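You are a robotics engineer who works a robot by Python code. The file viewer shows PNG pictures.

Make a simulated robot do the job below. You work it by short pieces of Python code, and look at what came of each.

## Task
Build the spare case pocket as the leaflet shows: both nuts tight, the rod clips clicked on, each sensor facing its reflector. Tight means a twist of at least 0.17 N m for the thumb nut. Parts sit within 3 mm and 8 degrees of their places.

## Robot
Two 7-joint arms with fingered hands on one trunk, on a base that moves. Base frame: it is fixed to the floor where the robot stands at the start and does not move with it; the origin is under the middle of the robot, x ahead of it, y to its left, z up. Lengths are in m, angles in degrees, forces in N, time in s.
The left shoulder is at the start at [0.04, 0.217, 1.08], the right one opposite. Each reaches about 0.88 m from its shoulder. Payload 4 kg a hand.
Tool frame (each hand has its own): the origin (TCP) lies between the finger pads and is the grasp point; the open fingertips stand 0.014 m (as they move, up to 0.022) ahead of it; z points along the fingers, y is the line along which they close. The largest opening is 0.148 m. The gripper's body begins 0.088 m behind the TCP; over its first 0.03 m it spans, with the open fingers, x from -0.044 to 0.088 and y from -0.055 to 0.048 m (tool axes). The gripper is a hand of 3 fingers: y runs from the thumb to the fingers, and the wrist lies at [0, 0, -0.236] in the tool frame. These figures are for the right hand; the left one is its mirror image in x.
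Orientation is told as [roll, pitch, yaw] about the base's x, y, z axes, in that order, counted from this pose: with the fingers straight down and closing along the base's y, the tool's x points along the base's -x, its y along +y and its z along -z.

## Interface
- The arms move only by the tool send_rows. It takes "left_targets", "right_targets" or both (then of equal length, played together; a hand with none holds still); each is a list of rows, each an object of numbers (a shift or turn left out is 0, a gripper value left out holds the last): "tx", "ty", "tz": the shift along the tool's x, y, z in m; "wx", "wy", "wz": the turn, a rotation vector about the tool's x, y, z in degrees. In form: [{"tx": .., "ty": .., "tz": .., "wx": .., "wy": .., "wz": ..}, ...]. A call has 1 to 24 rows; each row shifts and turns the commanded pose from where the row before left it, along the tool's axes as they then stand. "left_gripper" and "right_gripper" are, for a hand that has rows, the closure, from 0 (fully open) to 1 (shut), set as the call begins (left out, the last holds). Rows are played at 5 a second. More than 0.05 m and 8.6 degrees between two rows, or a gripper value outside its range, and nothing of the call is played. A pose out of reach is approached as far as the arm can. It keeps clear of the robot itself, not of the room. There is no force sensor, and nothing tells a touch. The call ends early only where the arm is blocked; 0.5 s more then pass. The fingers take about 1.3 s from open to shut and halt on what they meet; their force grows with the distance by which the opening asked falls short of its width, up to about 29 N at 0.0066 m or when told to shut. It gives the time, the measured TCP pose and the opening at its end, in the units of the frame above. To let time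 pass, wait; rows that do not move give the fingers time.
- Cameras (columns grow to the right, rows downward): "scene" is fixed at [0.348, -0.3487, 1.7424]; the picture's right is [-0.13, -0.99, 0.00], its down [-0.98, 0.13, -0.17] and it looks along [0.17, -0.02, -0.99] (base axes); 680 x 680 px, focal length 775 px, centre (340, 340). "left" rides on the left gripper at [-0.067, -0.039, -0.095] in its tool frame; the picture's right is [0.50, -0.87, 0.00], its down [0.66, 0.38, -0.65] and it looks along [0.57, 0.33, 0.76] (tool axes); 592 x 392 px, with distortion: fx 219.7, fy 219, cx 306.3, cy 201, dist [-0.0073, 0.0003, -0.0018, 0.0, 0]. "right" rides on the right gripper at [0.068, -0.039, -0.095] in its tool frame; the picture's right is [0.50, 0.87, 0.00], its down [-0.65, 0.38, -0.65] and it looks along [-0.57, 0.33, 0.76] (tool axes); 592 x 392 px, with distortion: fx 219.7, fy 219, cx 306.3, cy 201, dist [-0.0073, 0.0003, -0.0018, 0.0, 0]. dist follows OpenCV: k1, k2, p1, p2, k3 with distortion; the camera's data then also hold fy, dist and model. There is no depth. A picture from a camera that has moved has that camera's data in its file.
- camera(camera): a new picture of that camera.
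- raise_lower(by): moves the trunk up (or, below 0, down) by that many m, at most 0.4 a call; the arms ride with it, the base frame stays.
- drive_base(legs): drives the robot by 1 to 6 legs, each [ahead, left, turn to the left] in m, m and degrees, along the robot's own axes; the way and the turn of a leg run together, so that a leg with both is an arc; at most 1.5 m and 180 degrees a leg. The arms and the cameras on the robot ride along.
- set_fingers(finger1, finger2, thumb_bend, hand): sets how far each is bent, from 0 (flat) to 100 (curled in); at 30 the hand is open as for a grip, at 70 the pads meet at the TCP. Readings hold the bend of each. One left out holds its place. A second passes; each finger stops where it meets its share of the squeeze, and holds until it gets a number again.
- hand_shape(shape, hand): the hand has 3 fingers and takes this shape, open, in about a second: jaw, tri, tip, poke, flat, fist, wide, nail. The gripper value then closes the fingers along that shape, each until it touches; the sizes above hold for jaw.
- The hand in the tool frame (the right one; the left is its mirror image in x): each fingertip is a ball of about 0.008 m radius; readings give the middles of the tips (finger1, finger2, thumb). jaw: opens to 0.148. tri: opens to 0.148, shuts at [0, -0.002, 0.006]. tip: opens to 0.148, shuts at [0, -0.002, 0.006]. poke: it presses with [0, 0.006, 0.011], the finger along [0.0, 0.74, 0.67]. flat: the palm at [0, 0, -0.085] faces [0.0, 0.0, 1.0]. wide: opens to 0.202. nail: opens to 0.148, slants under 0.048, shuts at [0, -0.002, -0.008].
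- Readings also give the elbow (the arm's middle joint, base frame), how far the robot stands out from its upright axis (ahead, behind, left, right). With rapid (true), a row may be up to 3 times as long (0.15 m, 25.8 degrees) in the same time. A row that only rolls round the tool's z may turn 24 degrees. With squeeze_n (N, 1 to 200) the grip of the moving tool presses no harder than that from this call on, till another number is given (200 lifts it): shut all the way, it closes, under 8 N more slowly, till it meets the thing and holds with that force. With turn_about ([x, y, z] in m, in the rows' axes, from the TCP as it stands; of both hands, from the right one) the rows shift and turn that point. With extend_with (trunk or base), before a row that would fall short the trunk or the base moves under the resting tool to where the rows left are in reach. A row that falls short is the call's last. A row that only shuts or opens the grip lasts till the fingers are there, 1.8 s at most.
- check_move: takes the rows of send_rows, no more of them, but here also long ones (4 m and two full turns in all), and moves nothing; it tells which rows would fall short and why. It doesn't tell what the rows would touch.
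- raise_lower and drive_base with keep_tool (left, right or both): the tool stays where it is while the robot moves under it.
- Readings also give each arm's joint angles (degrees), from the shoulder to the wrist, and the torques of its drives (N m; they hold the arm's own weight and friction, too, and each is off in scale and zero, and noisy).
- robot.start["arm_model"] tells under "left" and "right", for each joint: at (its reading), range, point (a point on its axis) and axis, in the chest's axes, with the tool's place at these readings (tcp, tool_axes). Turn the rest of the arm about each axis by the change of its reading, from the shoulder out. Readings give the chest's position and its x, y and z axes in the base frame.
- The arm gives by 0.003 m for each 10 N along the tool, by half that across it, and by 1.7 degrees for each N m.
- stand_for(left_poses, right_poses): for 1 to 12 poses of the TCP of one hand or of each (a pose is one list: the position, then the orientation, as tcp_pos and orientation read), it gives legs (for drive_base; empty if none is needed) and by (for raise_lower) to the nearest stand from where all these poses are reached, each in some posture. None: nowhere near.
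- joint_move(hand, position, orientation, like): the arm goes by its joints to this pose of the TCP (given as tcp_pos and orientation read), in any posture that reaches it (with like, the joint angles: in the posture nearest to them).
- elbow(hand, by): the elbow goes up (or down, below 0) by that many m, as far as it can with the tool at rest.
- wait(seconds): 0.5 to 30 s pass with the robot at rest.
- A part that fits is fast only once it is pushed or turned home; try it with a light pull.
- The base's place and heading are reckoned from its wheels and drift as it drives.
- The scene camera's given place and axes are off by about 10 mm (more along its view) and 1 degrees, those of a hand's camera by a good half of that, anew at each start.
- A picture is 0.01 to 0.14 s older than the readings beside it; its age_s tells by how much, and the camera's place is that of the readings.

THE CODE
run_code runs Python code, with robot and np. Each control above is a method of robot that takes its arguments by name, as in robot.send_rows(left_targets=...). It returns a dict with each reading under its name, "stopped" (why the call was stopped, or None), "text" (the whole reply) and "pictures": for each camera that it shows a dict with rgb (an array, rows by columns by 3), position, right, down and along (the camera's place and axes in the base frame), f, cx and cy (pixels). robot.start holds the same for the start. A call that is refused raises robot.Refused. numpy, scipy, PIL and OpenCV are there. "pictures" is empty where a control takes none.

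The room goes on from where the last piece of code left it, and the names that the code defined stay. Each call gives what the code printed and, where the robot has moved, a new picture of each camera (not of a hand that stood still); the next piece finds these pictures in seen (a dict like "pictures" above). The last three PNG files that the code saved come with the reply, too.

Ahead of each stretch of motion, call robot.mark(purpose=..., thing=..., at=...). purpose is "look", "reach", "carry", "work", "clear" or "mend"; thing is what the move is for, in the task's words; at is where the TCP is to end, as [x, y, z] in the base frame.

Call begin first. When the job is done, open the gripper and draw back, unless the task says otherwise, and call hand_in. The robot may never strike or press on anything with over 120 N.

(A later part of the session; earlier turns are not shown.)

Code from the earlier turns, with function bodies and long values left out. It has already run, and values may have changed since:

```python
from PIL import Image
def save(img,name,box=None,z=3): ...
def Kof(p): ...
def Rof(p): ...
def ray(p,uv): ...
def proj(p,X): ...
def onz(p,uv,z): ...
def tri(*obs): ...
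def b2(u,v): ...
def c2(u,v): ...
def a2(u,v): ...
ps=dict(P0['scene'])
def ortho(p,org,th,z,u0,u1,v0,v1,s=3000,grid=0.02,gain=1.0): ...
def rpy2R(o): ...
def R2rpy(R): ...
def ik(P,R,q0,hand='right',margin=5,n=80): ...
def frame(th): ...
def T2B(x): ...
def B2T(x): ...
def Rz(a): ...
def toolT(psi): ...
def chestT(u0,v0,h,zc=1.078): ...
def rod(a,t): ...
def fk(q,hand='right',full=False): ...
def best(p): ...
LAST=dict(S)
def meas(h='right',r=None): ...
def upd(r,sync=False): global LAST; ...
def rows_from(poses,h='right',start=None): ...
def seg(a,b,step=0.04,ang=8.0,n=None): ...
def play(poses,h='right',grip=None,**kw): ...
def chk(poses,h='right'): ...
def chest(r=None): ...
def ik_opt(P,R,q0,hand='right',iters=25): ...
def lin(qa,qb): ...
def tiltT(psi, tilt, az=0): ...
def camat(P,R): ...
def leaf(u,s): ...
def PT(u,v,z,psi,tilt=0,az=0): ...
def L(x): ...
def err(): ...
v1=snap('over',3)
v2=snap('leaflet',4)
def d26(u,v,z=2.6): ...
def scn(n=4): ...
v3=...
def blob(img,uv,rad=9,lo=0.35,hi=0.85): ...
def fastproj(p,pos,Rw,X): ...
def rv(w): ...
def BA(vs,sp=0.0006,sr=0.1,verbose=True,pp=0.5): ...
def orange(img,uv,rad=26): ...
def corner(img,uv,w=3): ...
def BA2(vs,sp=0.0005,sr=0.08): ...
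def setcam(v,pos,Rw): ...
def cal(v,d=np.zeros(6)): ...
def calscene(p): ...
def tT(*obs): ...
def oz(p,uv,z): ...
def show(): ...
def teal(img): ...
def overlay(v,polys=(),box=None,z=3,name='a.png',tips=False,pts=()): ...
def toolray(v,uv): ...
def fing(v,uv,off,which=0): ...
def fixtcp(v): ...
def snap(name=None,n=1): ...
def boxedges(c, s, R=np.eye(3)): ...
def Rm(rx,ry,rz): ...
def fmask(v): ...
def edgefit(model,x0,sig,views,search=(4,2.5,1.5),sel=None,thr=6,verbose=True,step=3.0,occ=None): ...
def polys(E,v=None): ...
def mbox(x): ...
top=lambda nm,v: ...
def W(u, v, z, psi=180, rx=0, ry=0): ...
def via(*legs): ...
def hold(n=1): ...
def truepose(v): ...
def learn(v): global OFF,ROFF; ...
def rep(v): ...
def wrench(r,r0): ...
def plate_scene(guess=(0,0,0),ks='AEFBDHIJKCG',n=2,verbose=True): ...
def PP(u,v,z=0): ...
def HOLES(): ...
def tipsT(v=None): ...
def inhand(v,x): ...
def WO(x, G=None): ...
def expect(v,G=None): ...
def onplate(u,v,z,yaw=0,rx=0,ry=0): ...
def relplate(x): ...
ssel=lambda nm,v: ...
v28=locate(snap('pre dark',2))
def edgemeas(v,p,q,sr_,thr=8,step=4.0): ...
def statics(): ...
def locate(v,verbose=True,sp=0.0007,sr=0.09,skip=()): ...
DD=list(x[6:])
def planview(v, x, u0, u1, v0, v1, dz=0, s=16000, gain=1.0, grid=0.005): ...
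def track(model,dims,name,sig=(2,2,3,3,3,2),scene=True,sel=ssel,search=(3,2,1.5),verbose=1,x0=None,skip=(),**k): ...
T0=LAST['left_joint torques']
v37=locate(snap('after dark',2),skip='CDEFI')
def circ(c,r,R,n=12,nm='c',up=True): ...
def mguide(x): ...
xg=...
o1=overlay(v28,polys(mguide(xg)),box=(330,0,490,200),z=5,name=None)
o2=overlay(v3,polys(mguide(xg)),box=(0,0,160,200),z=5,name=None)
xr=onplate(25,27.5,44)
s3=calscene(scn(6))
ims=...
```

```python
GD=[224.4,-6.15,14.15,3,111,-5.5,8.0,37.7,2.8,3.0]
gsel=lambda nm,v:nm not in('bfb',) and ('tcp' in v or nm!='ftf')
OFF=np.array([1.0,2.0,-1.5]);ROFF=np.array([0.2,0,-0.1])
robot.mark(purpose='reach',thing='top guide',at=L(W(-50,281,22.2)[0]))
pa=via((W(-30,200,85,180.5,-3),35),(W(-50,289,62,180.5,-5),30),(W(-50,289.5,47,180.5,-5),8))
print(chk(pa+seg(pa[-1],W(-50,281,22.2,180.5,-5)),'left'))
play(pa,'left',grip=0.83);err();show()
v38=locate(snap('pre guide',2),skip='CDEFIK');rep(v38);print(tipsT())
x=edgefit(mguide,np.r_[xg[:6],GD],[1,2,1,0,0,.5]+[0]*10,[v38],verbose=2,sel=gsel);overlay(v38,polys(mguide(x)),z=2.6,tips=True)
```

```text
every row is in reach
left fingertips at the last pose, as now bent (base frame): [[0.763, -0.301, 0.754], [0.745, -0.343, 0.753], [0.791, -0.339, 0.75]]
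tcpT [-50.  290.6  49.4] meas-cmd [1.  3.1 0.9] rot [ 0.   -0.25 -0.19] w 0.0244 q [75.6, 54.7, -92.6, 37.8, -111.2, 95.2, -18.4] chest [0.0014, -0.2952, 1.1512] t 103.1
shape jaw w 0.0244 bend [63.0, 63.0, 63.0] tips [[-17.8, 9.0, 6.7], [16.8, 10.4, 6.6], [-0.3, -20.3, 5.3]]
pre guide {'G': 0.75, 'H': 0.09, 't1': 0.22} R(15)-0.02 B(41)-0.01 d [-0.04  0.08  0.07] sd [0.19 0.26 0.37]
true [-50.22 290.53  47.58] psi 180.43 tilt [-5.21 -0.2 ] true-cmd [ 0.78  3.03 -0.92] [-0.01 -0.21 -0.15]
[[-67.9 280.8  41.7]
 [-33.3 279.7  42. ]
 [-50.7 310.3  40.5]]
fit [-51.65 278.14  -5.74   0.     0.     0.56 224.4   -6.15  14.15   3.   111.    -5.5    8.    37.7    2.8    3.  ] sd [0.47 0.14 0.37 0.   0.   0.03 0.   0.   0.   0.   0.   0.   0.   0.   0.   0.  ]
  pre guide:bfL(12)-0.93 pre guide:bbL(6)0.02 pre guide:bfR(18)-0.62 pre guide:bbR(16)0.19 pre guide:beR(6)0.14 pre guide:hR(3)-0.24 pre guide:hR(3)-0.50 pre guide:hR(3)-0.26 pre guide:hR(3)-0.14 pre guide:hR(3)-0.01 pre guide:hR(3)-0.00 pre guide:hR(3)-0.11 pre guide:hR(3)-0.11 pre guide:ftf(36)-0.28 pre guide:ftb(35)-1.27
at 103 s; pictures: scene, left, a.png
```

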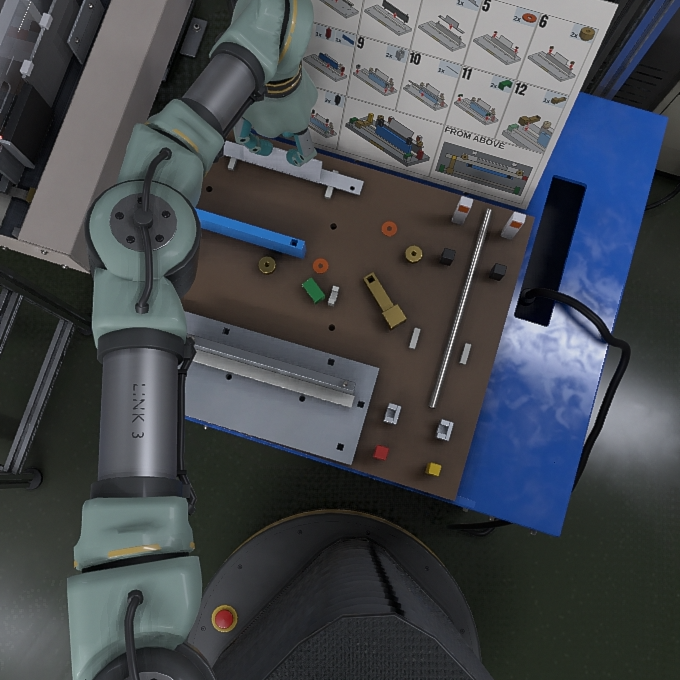

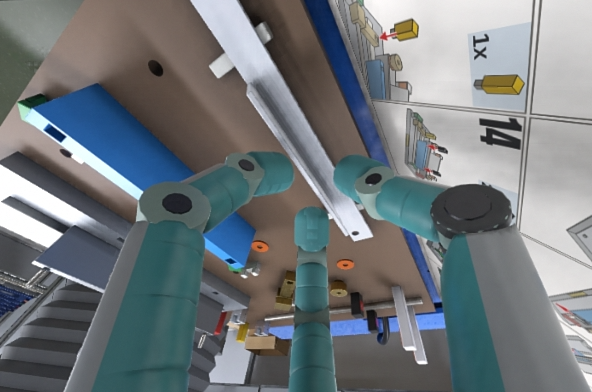

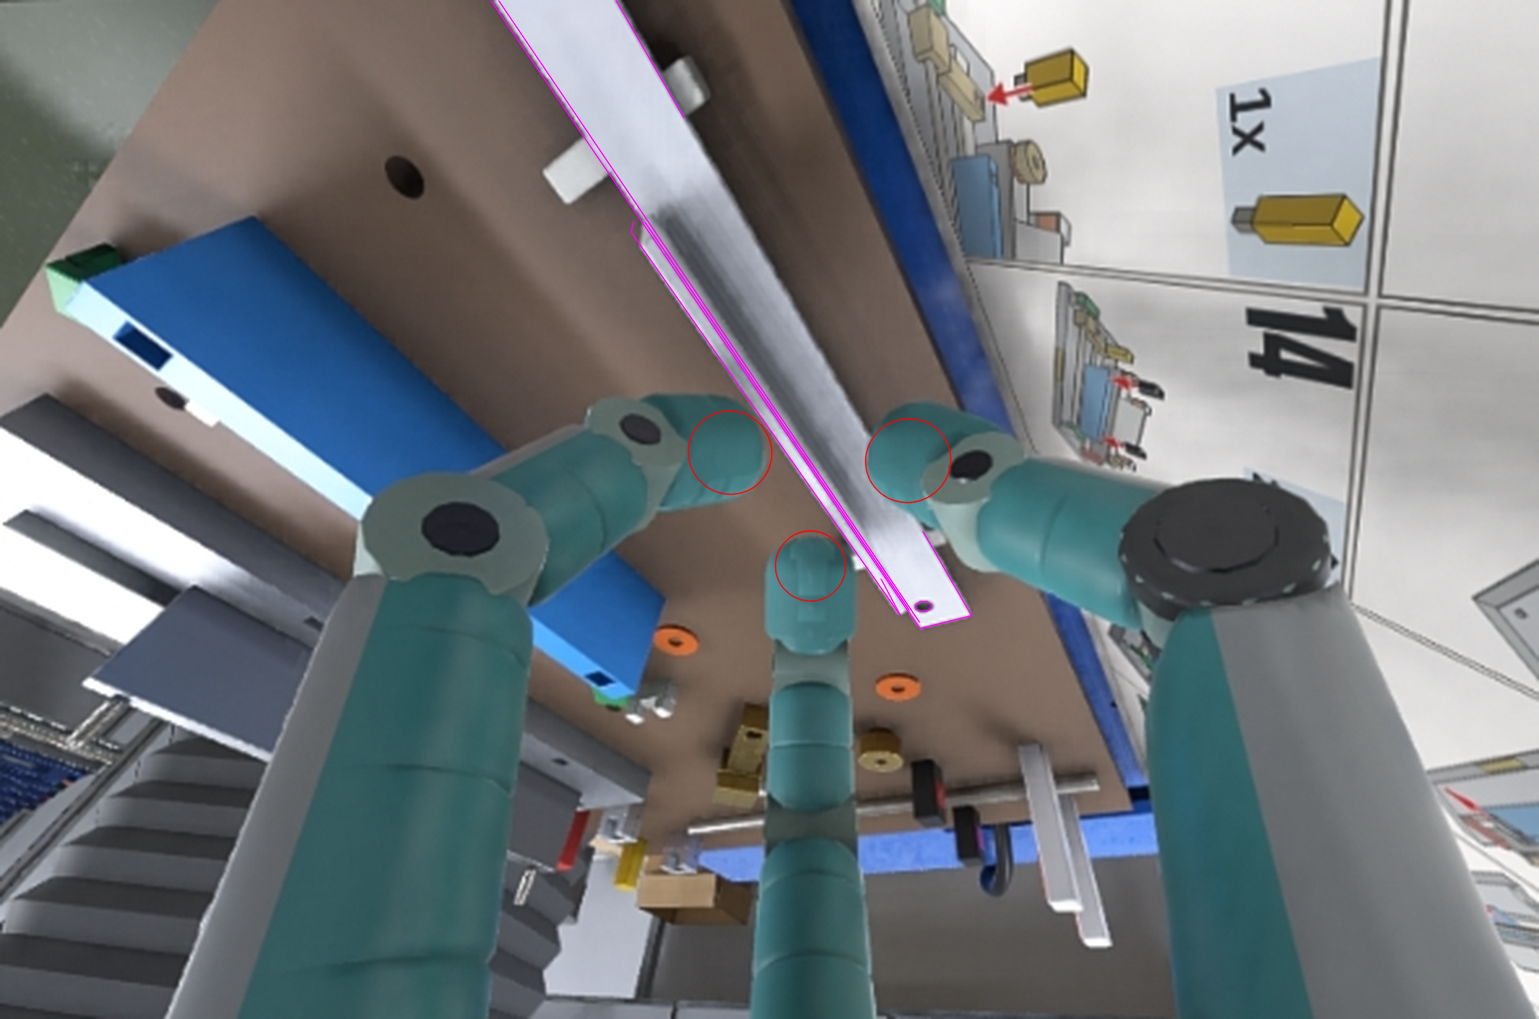

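```python
learn(v38)
play(via((W(-50.3,279.9,22.2,180.5,-5),7)),'left')
play(hold(1),'left',grip=1.0,squeeze_n=12);err();show()
v39=locate(snap('guide grip',2),skip='CDEFIK');rep(v39);print(tipsT())
x=edgefit(mguide,np.r_[xg[:6],GD],[1,2,1,3,1,1]+[0]*10,[v39],verbose=2,sel=gsel,search=(5,3,1.5));overlay(v39,polys(mguide(x)),z=2.6,tips=True)
```

```text
tcpT [-50.9 278.8  22.4] meas-cmd [ 0.1  1.9 -0.7] rot [ 0.19 -0.25 -0.14] w 0.0037 q [71.9, 56.3, -91.1, 42.3, -110.3, 90.8, -13.9] chest [0.0013, -0.2951, 1.1512] t 105.7
shape jaw w 0.0037 bend [70.0, 71.0, 68.0] tips [[-6.4, 4.6, 5.2], [5.7, 5.2, 4.7], [-0.4, -9.7, 5.5]]
guide grip {'G': 0.04, 't1': 0.04} R(16)0.04 B(38)-0.00 d [0.4  0.23 0.22] sd [0.15 0.24 0.35]
true [-50.62 279.    21.75] psi 180.43 tilt [-4.82 -0.05] true-cmd [ 0.46  2.13 -1.37] [ 0.18 -0.26 -0.22]
[[-57.  273.9  17. ]
 [-44.9 273.5  17.5]
 [-51.1 288.2  15.5]]
fit [-48.64 280.06 -10.77   2.64  -2.2    1.03 224.4   -6.15  14.15   3.   111.    -5.5    8.    37.7    2.8    3.  ] sd [0.68 0.1  0.28 0.12 0.21 0.07 0.   0.   0.   0.   0.   0.   0.   0.   0.   0.  ]
  guide grip:bfL(11)-0.00 guide grip:bbL(5)0.13 guide grip:bfR(15)0.33 guide grip:bbR(9)-0.27 guide grip:beR(6)-0.09 guide grip:hR(3)-0.13 guide grip:hR(3)-0.10 guide grip:hR(3)0.15 guide grip:hR(3)0.02 guide grip:hR(3)-0.25 guide grip:hR(3)-0.41 guide grip:hR(3)-0.16 guide grip:hR(3)-0.02 guide grip:ftf(8)-0.76 guide grip:ftb(21)0.77
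at 106 s; pictures: scene, left, a.png
```

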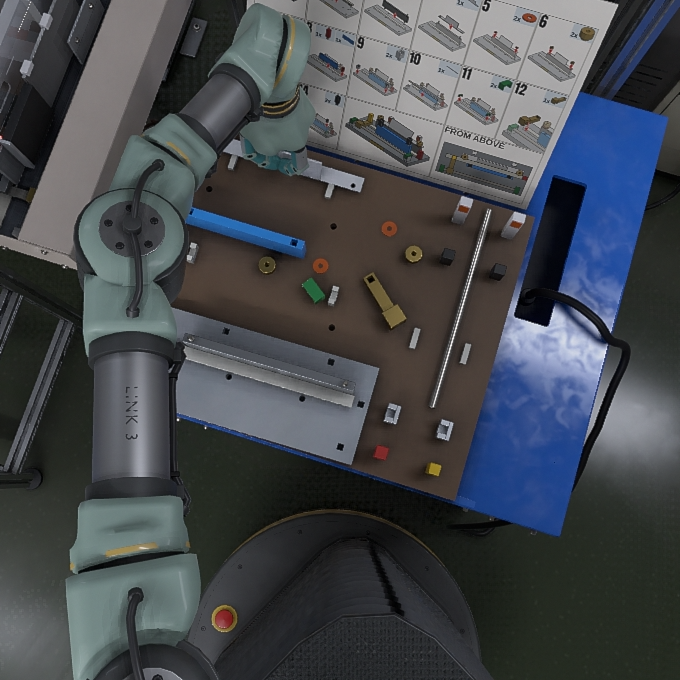

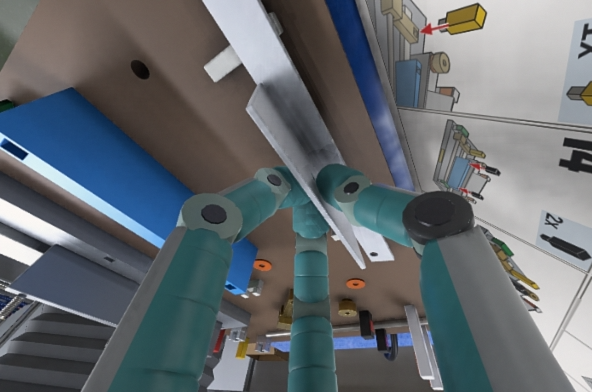

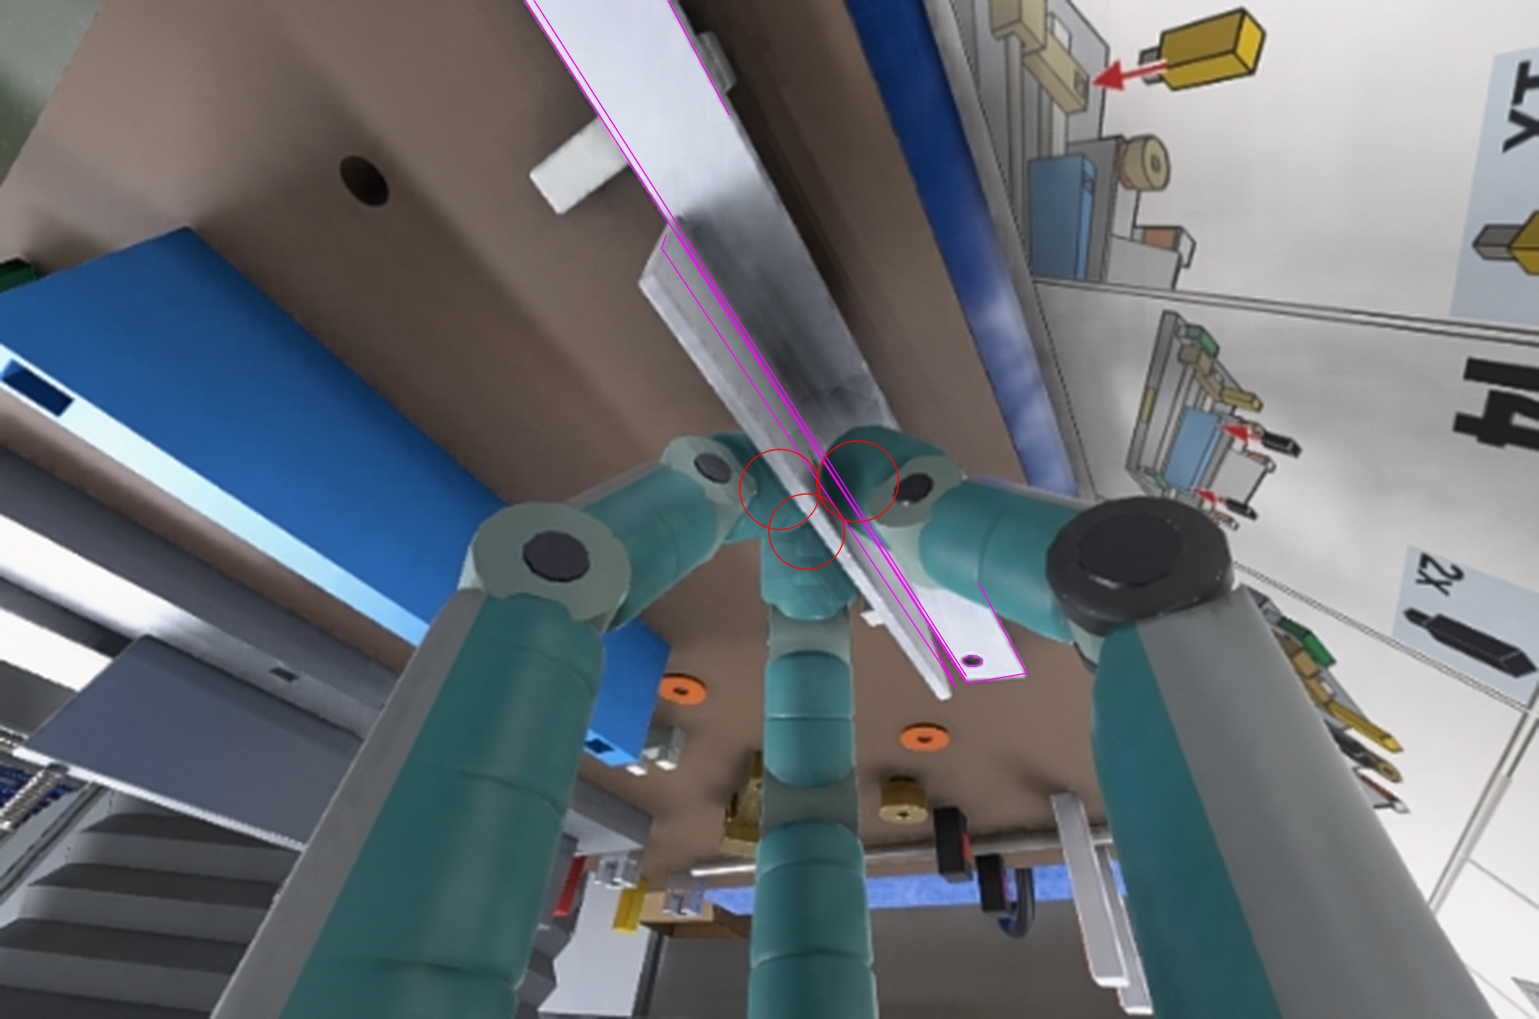

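```python
x=edgefit(mguide,np.r_[-50.1,281,-7,11,0,1,GD],[1,2,1,4,1,1]+[0]*10,[v39],verbose=2,sel=gsel,search=(5,3,1.5));GRIP=inhand(v39,x);learn(v39)
robot.mark(purpose='carry',thing='top guide',at=L(WO(onplate(25,27.2,47))[0]))
play(via((W(-50.3,277,40,180.5,-5),7),(W(-40,235,85,180.5,-8),22)),'left');err();show()
v40,x,s3=track(mguide,GD,'guide lifted',sig=(1,2,1,4,2,2),sel=gsel,search=(5,3,1.5),skip='CDEFIK',verbose=2)
overlay(v40,polys(mguide(x)),z=2.6);overlay(s3,polys(mguide(x)),box=(170,100,390,250),z=7,name='b.png')
```

```text
fit [-50.87 281.32  -6.97  10.03  -0.79   0.59 224.4   -6.15  14.15   3.   111.    -5.5    8.    37.7    2.8    3.  ] sd [0.6  0.09 0.25 0.09 0.17 0.06 0.   0.   0.   0.   0.   0.   0.   0.   0.   0.  ]
  guide grip:bfL(10)0.02 guide grip:bbL(4)0.04 guide grip:bfR(15)-0.14 guide grip:bbR(10)0.30 guide grip:beR(6)0.21 guide grip:hR(3)-0.24 guide grip:hR(3)-0.10 guide grip:hR(3)0.01 guide grip:hR(3)-0.12 guide grip:hR(3)-0.01 guide grip:hR(3)-0.39 guide grip:hR(3)-0.51 guide grip:hR(3)-0.25 guide grip:ftf(20)0.15 guide grip:ftb(37)-0.59
tcpT [-40.1 234.1  86.3] meas-cmd [ 0.4  1.3 -0.1] rot [ 0.47 -0.03 -0.3 ] w 0.0024 q [82.5, 66.2, -97.5, 65.4, -113.9, 99.3, -4.0] chest [0.0012, -0.2943, 1.1497] t 107.5
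shape jaw w 0.0024 bend [70.0, 71.0, 69.0] tips [[-6.4, 4.6, 5.2], [5.7, 5.2, 4.7], [0.4, -8.4, 5.6]]
guide lifted {'G': 0.05, 'H': 0.11, 'J': 0.02, 't2': 1.97, 't3': 0.17, 't4': 0.21} R(12)-0.13 B(51)-0.12 L(32)-0.00 d [ 0.3  -0.15 -0.19] sd [0.23 0.16 0.26]
true [-38.84 234.71  84.72] psi 180.52 tilt [-7.76  0.27] true-cmd [ 1.62  1.84 -1.65] [ 0.42  0.01 -0.25]
expect [-33.87 252.75  55.92   7.09  -0.44  -0.64]
fit [-38.8  235.78  56.4    7.84   0.25   0.47 224.4   -6.15  14.15   3.   111.    -5.5    8.    37.7    2.8    3.  ] sd [0.06 0.03 0.05 0.07 0.04 0.02 0.   0.   0.   0.   0.   0.   0.   0.   0.   0.  ]
  guide lifted:bfL(10)-0.07 guide lifted:bbL(4)0.74 guide lifted:bfR(16)0.07 guide lifted:bbR(9)1.00 guide lifted:beR(6)0.01 guide lifted:hR(3)-0.11 guide lifted:hR(3)-0.36 guide lifted:hR(3)-0.13 guide lifted:hR(3)-0.01 guide lifted:hR(3)-0.27 guide lifted:hR(3)-0.26 guide lifted:hR(3)-0.24 guide lifted:hR(3)-0.24 guide lifted:ftf(22)0.10 guide lifted:ftb(34)-0.57 sc:bfL(18)0.11 sc:bbL(16)-0.02 sc:beL(6)-0.12 sc:fsL(4)1.25 sc:hL(3)-0.25 sc:hL(3)-0.52 sc:hL(3)-0.40 sc:hL(3)-0.39 sc:hL(3)-0.12 sc:hL(3)0.02 sc:hL(3)0.02 sc:hL(3)-0.11 sc:bfR(18)-0.13 sc:bbR(16)-0.07 sc:beR(6)0.01 sc:fsR(5)0.14 sc:hR(3)-0.12 sc:hR(3)-0.12 sc:hR(3)-0.12 sc:hR(3)-0.25 sc:hR(3)-0.26 sc:hR(3)-0.26 sc:hR(3)-0.25 sc:hR(3)-0.25 sc:ftb(15)0.23 sc:ff(31)-0.25
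rel plate [-33.41 252.97  56.4    7.84   0.25  -0.84]
at 107 s; pictures: scene, left, a.png, b.png
```

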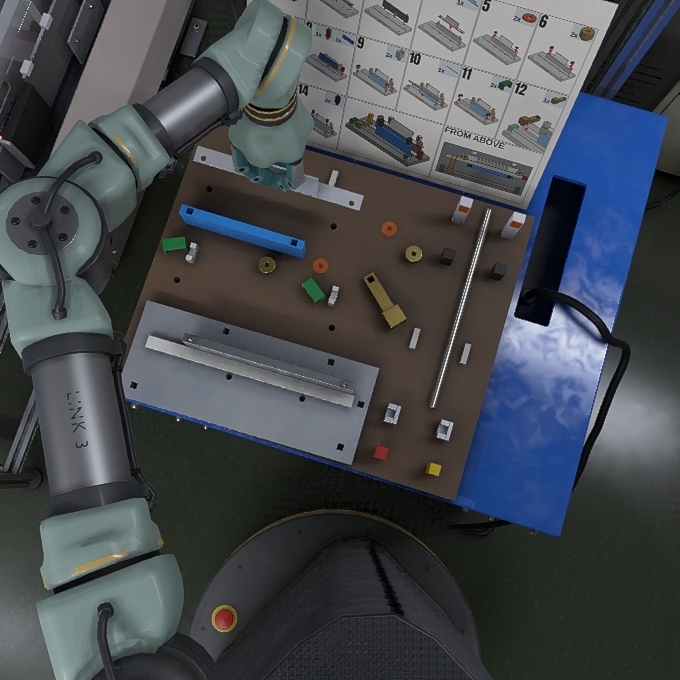

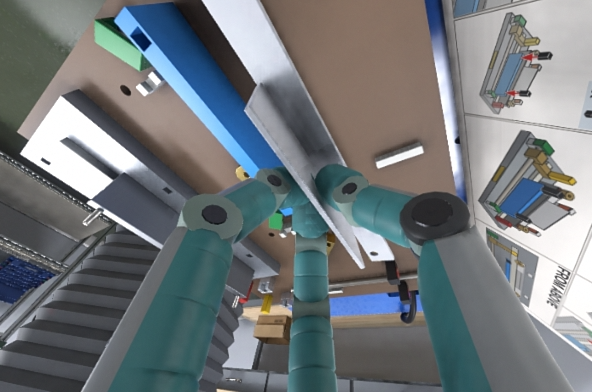

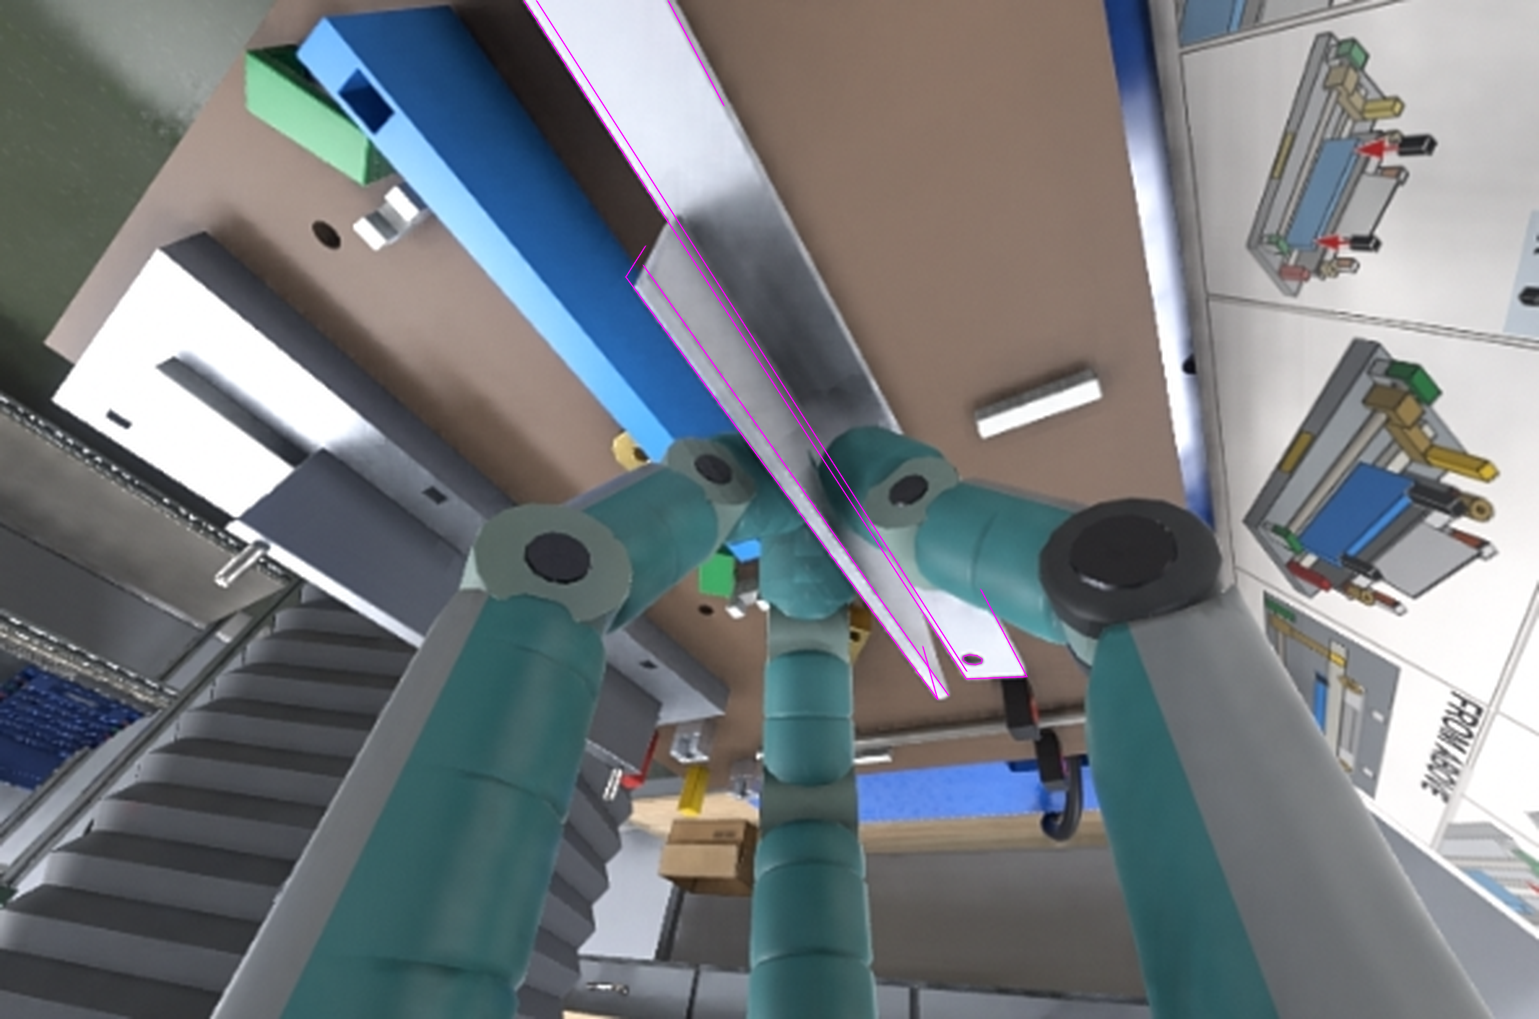

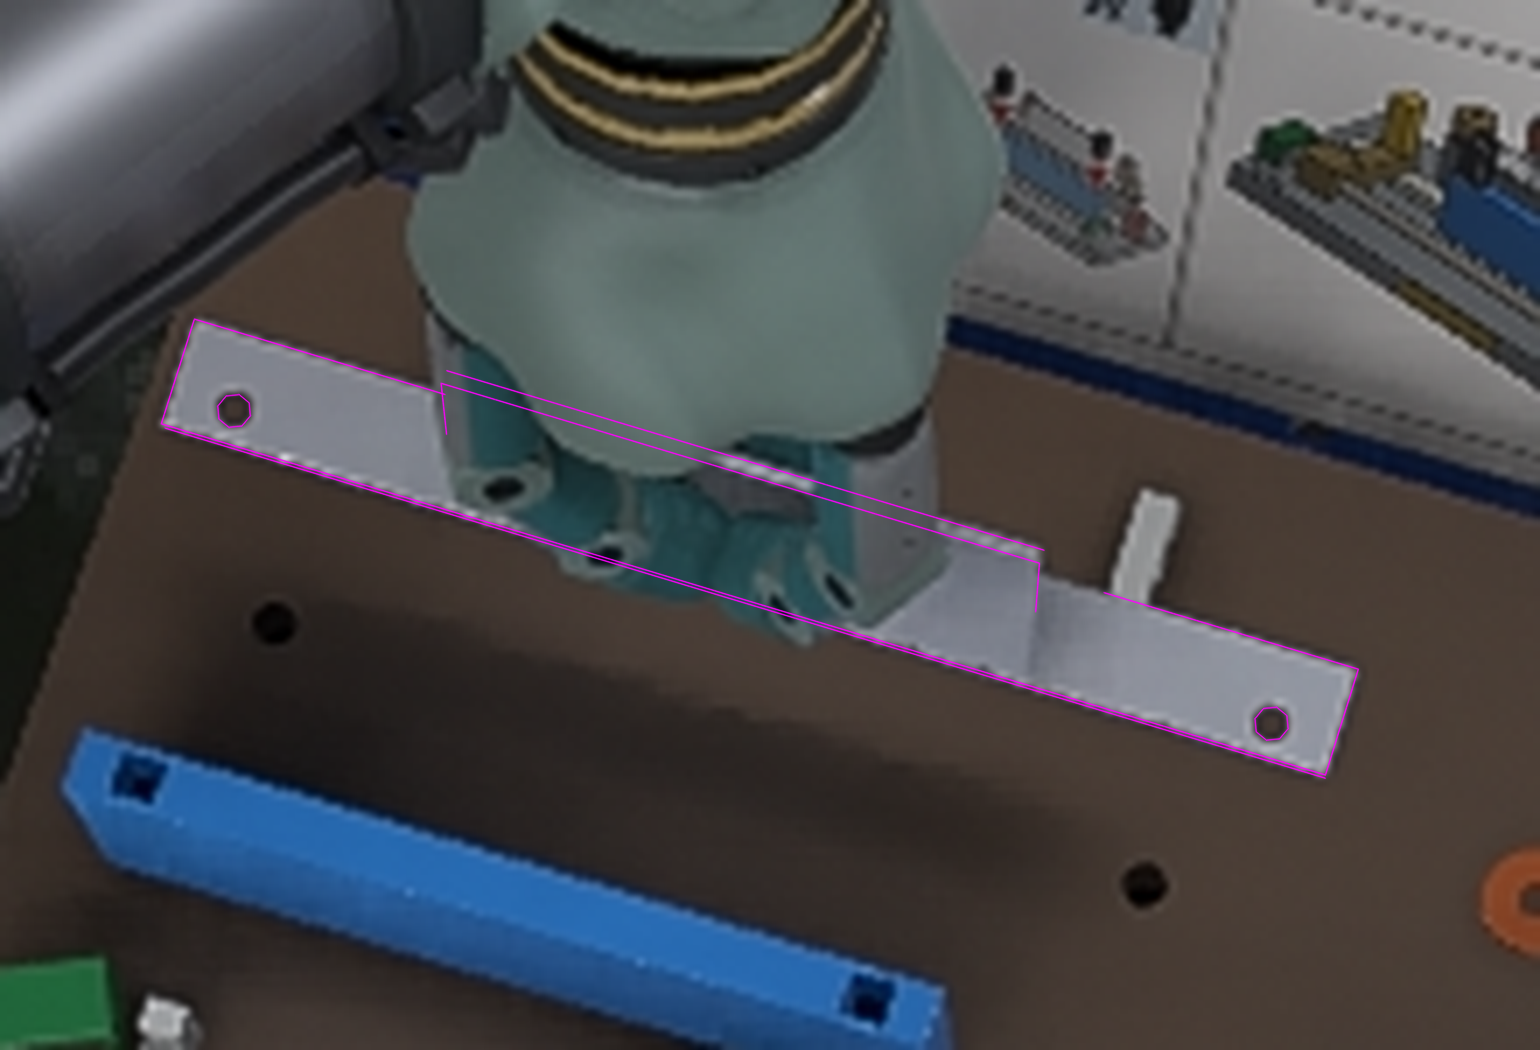

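```python
GRIP=inhand(v40,x);learn(v40)
def mrail(x):
    R=Rm(*x[3:6]);o=np.array(x[:3]);E=mbox(np.r_[x[:6],224,11.7,43.9])
    return E+circ(o+R@[-100,0,x[6]],2.0,R,8,'sL')+circ(o+R@[100,0,x[6]],2.0,R,8,'sR')
s5=calscene(scn(8));s5['name']='sc'
xr=edgefit(mrail,np.r_[onplate(24.8,27.1,43.9),19],[1,1,0,1,0,.3,2],[v37,v40,v38,s5],verbose=2,search=(2,1.2),sel=lambda nm,v:(nm=='sL' and v is v37) or (nm[0]!='s' and not(v is s5 and not nm.endswith('z+'))));print(relplate(xr))
ims=[planview(s5,xr,-120,-80,-12,12,dz=xr[6],gain=1.6),planview(s5,xr,80,120,-12,12,dz=xr[6],gain=1.6),planview(v37,xr,-120,-80,-12,12,dz=xr[6]),planview(s5,xr,80,120,-12,12,dz=0,gain=1.6)]
Image.fromarray(np.vstack([np.hstack(ims[:2]),np.hstack(ims[2:])])).save('c.png')
rr=relplate(xr)
OFF=np.array([0.8,2.2,-2.0]);ROFF=np.array([0.15,-0.05,-0.1])
pa=via((WO(np.r_[-10,150,72,3,0,1]),30),(WO(onplate(rr[0],rr[1]+8,80)),30),(WO(onplate(rr[0],rr[1],71)),6));print(chk(pa,'left'))
play(pa,'left');err();show()
v41,x,s3=track(mguide,GD,'guide over',sig=(1,2,1,2,1,1),sel=gsel,search=(3,1.5),skip='CDEFIK',verbose=2)
overlay(v41,polys(mguide(x)),z=2.6);overlay(s3,polys(mguide(x)),box=(160,290,380,420),z=7,name='b.png')
```

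```text
fit [24.49 11.28 43.9  -0.25  0.    1.47 19.26] sd [0.04 0.04 0.   0.18 0.   0.04 0.19]
  after dark:v-z+(50)0.22 after dark:v+z-(62)0.41 after dark:v+z+(71)-0.14 after dark:u+z+(2)0.31 after dark:u+v+(12)0.09 after dark:sL(3)0.06 after dark:sL(3)0.06 after dark:sL(3)0.07 after dark:sL(3)-0.18 after dark:sL(3)0.09 after dark:sL(3)0.09 after dark:sL(3)0.33 after dark:sL(3)0.19 guide lifted:v-z+(36)-0.77 guide lifted:v+z-(41)-0.03 guide lifted:v+z+(40)-0.78 guide lifted:u-z+(3)-0.08 guide lifted:u+z+(3)-0.56 guide lifted:u-v+(14)0.11 guide lifted:u+v+(14)-0.16 pre guide:v-z+(28)-1.02 pre guide:v+z-(31)-0.13 pre guide:v+z+(31)-0.92 pre guide:u-z-(3)-0.45 pre guide:u-z+(3)-0.33 pre guide:u+z+(3)-0.43 pre guide:u-v-(13)0.73 pre guide:u-v+(14)-0.01 pre guide:u+v+(14)-0.04 sc:v-z+(73)-0.16 sc:v+z+(74)-0.30 sc:u-z+(3)0.30 sc:u+z+(3)-0.32
[24.73 27.08 43.9  -0.25  0.    0.16]
every row is in reach
left fingertips at the last pose, as now bent (base frame): [[0.491, -0.273, 0.831], [0.486, -0.284, 0.831], [0.499, -0.284, 0.827]]
tcpT [23.8 11.8 99. ] meas-cmd [ 0.4 -0.1 -2.2] rot [ 0.14  0.07 -0.19] w 0.0019 q [78.4, 82.6, -95.0, 120.0, -116.1, 99.8, 34.3] chest [0.0007, -0.2938, 1.1497] t 110.9
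shape jaw w 0.0019 bend [71.0, 71.0, 69.0] tips [[-6.4, 4.6, 5.2], [5.7, 5.2, 4.7], [-0.2, -10.6, 6.3]]
guide over {'H': 0.06, 't3': 0.15} B(39)0.01 d [-0.76  0.04 -0.1 ] sd [0.38 0.17 0.46]
true [25.05 13.12 97.77] psi 181.27 tilt [-15.57  -0.09] true-cmd [ 1.61  1.24 -3.43] [ 0.17  0.12 -0.2 ]
expect [25.43 26.12 69.57  0.03  0.17 -0.1 ]
fit [ 24.93  10.61  69.86   0.26   0.38   1.24 224.4   -6.15  14.15   3.   111.    -5.5    8.    37.7    2.8    3.  ] sd [0.06 0.03 0.09 0.1  0.05 0.02 0.   0.   0.   0.   0.   0.   0.   0.   0.   0.  ]
  guide over:bbL(4)0.24 guide over:bfR(15)0.14 guide over:bbR(9)0.76 guide over:beR(6)0.00 guide over:hR(3)-0.12 guide over:hR(3)0.11 guide over:hR(3)-0.14 guide over:hR(3)-0.01 guide over:hR(3)-0.00 guide over:hR(3)-0.36 guide over:hR(3)-0.48 guide over:hR(3)-0.24 guide over:ftf(20)0.11 guide over:ftb(36)-0.52 sc:bfL(18)-0.12 sc:bbL(16)0.00 sc:beL(6)-0.25 sc:fsL(5)0.38 sc:hL(3)-0.38 sc:hL(3)-0.25 sc:hL(3)0.00 sc:hL(3)-0.25 sc:hL(3)-0.25 sc:hL(3)-0.00 sc:hL(3)0.12 sc:hL(3)-0.13 sc:bfR(18)-0.24 sc:bbR(16)-0.11 sc:beR(6)0.13 sc:fsR(5)1.13 sc:hR(3)-0.25 sc:hR(3)-0.13 sc:hR(3)-0.14 sc:hR(3)-0.25 sc:hR(3)-0.37 sc:hR(3)0.38 sc:hR(3)-0.12 sc:hR(3)-0.25 sc:ftb(12)-0.02 sc:ff(23)-0.37
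rel plate [25.16 26.4  69.86  0.26  0.38 -0.07]
at 111 s; pictures: scene, left, c.png, a.png, b.png
```

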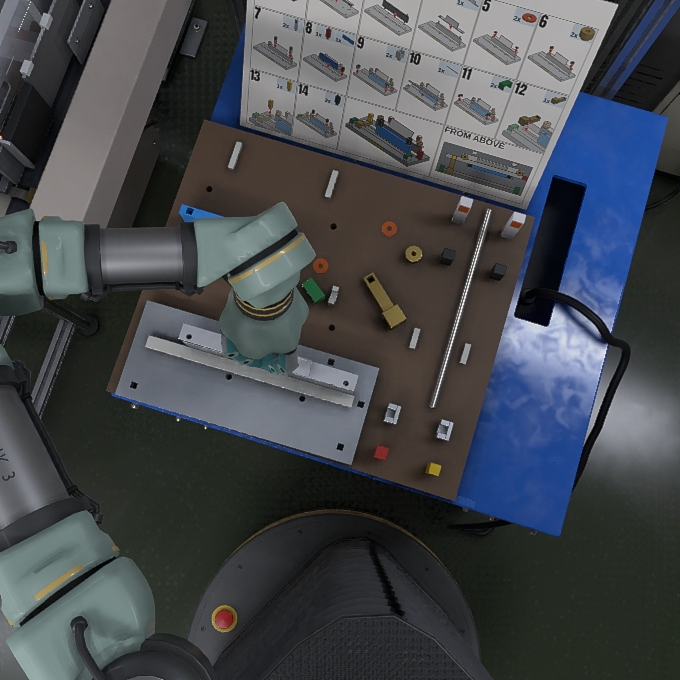

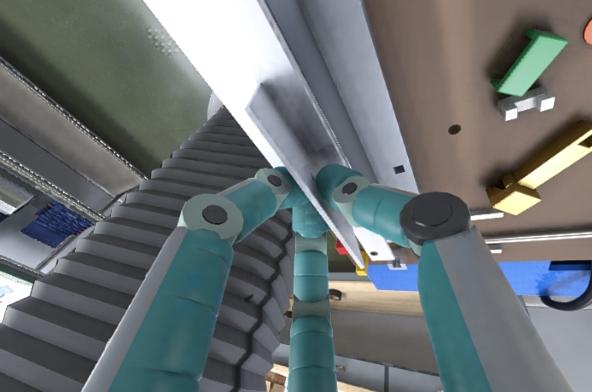

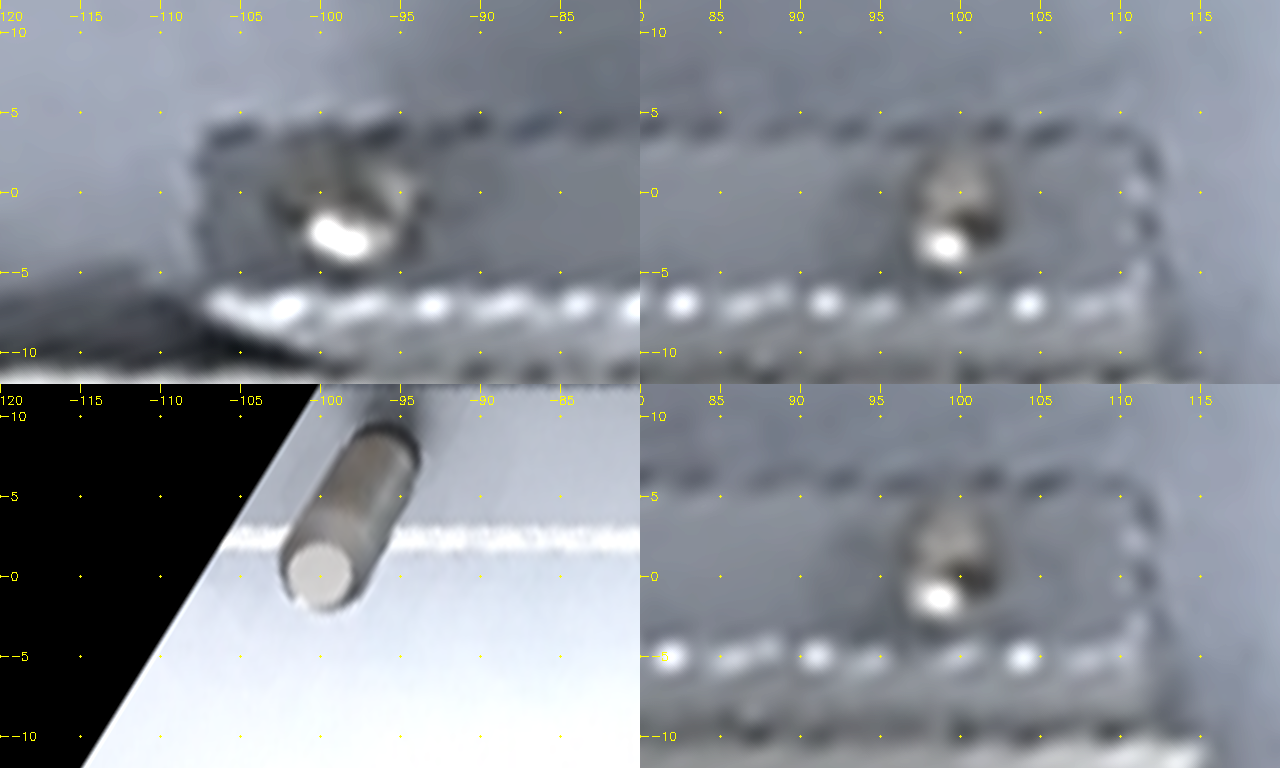

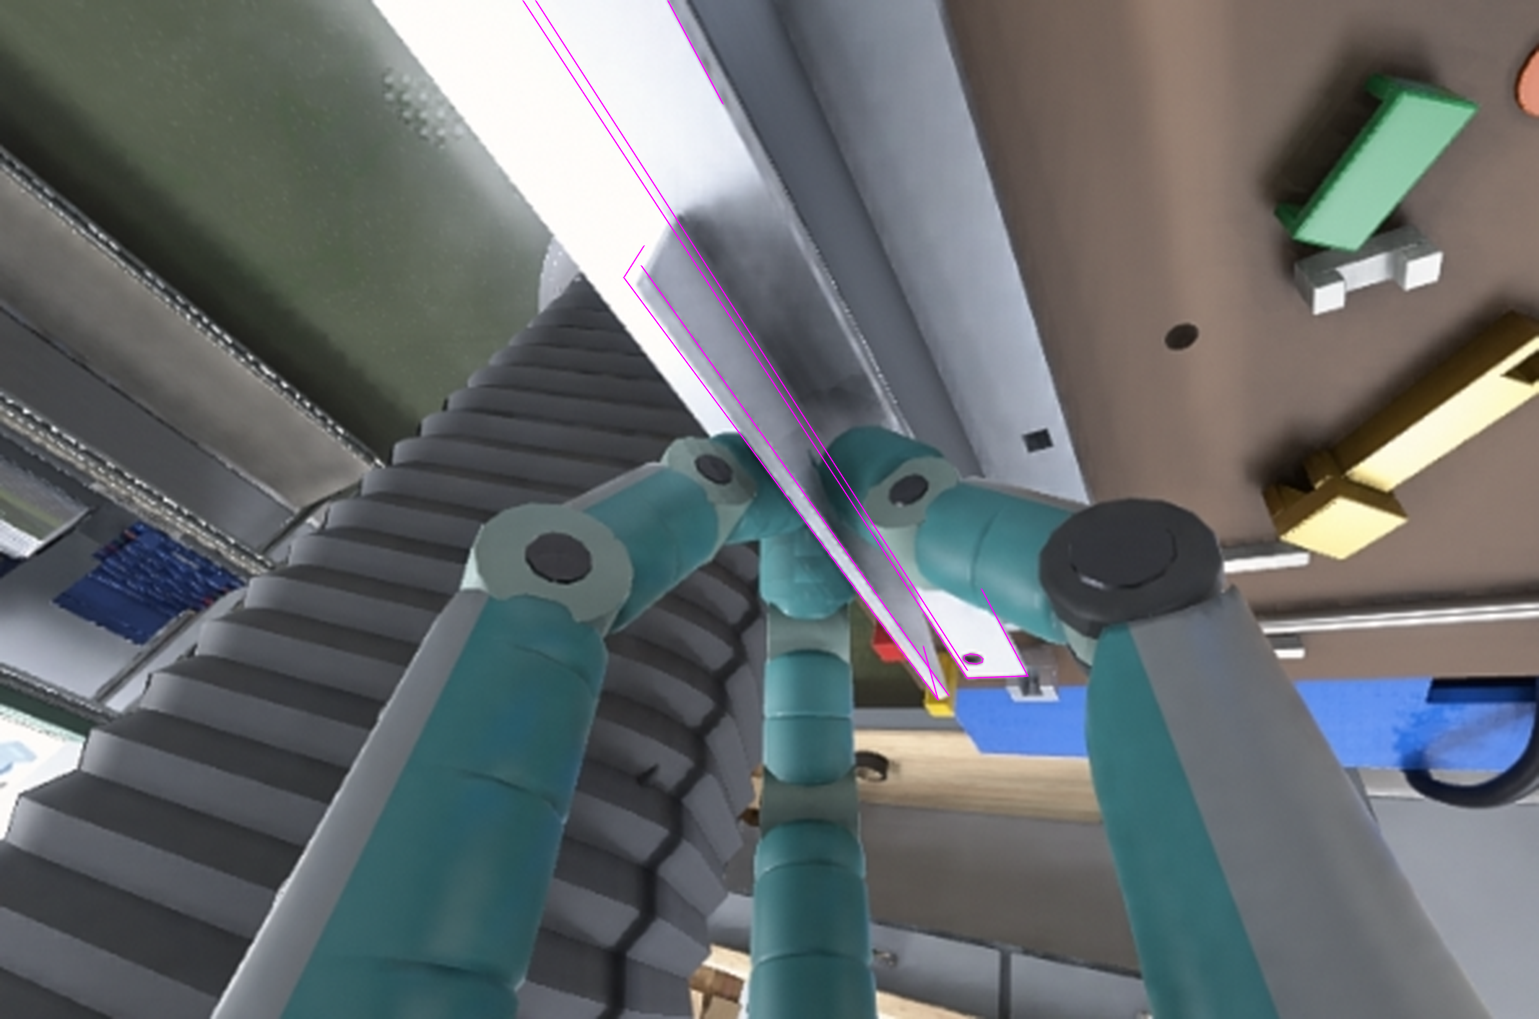

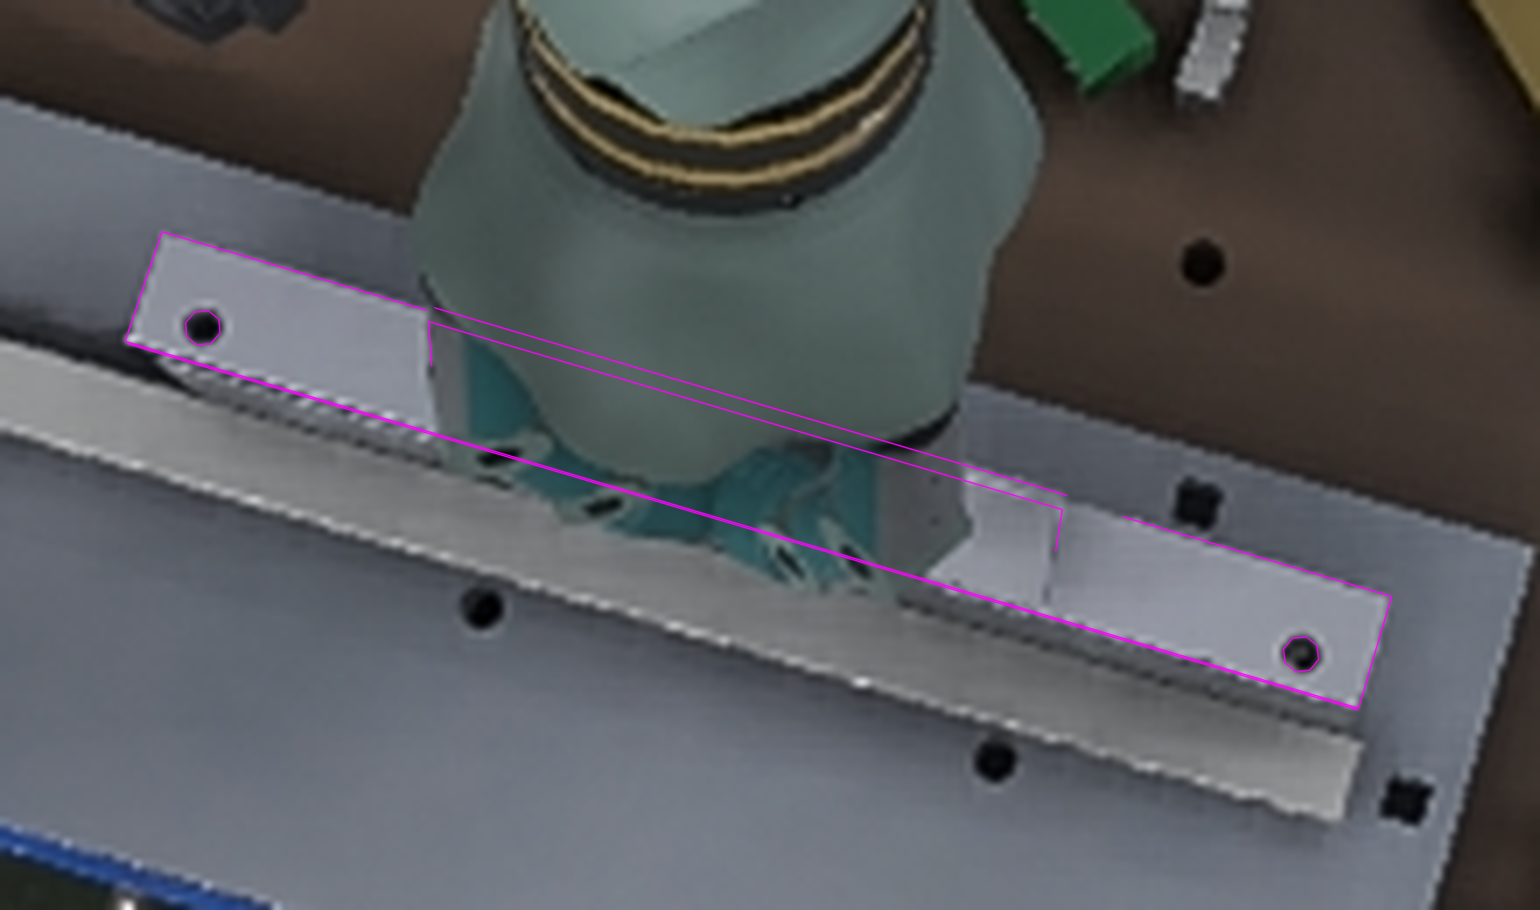

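```python
GRIP=inhand(v41,x);learn(v41);tg=(24.7,27.2)
play(via((WO(onplate(*tg,67.8,0.15)),1.5,1)),'left')
v42,x,s3=track(mguide,GD,'guide near',sig=(1,1,.5,1,.5,1),sel=gsel,search=(2,1.5),skip='CDEFIK',verbose=0)
e=relplate(x)[[0,1,5]]-[*tg,0.15];print(e)
```

```text
guide near {'H': 0.04, 't3': 0.16} B(39)0.01 d [0.04 0.87 0.01] sd [0.38 0.17 0.45]
true [23.35 14.21 96.42] psi 181.14 tilt [-15.51  -0.49] true-cmd [ 0.58  1.42 -2.71] [ 0.48  0.08 -0.43]
expect [23.69 27.55 68.51  0.31 -0.05 -0.08]
rel plate [24.12 27.5  68.36  0.41 -0.02 -0.07]
[-0.58  0.3  -0.22]
at 112 s; pictures: scene
```

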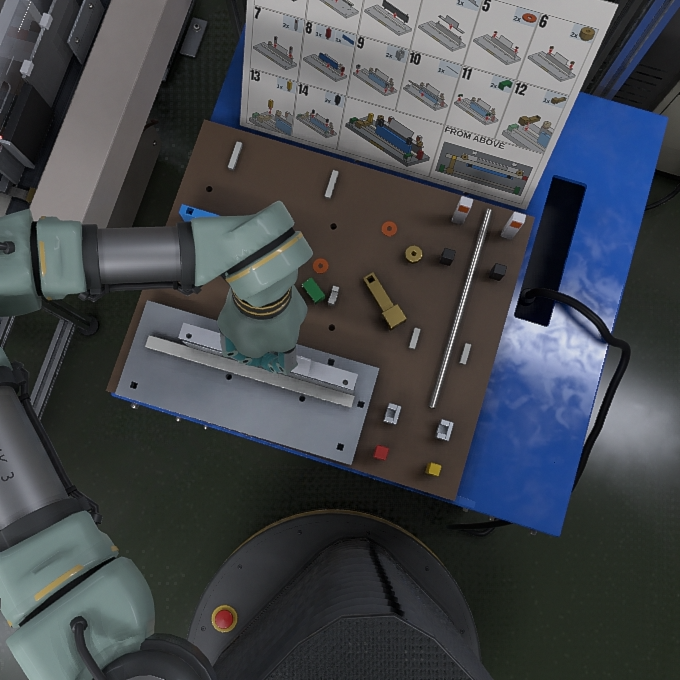

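```python
GRIP=inhand(v42,x);learn(v42)
play(via((WO(onplate(24.6,27.25,66.8,0.1)),1.5,1),(WO(onplate(24.6,27.25,61,0.1)),2,1)),'left')
v43,x,s3=track(mguide,GD,'guide on',sig=(1,1,1,2,2,1),sel=gsel,search=(4,2,1.5),skip='CDEFIK',verbose=0)
overlay(s3,polys(mguide(x)),box=(160,290,380,420),z=7,name='b.png')
```

```text
guide on {'H': 0.07, 't3': 0.12} B(38)0.01 d [-0.73  0.81 -0.68] sd [0.38 0.16 0.43]
true [23.8  14.79 89.32] psi 181.56 tilt [-16.15  -0.84] true-cmd [ 0.54  2.04 -2.43] [ 0.25 -0.16 -0.12]
expect [24.7  27.76 61.29 -0.24 -0.23  0.41]
rel plate [24.86 27.8  61.3  -0.14 -0.17  0.2 ]
at 113 s; pictures: scene, left, b.png
```

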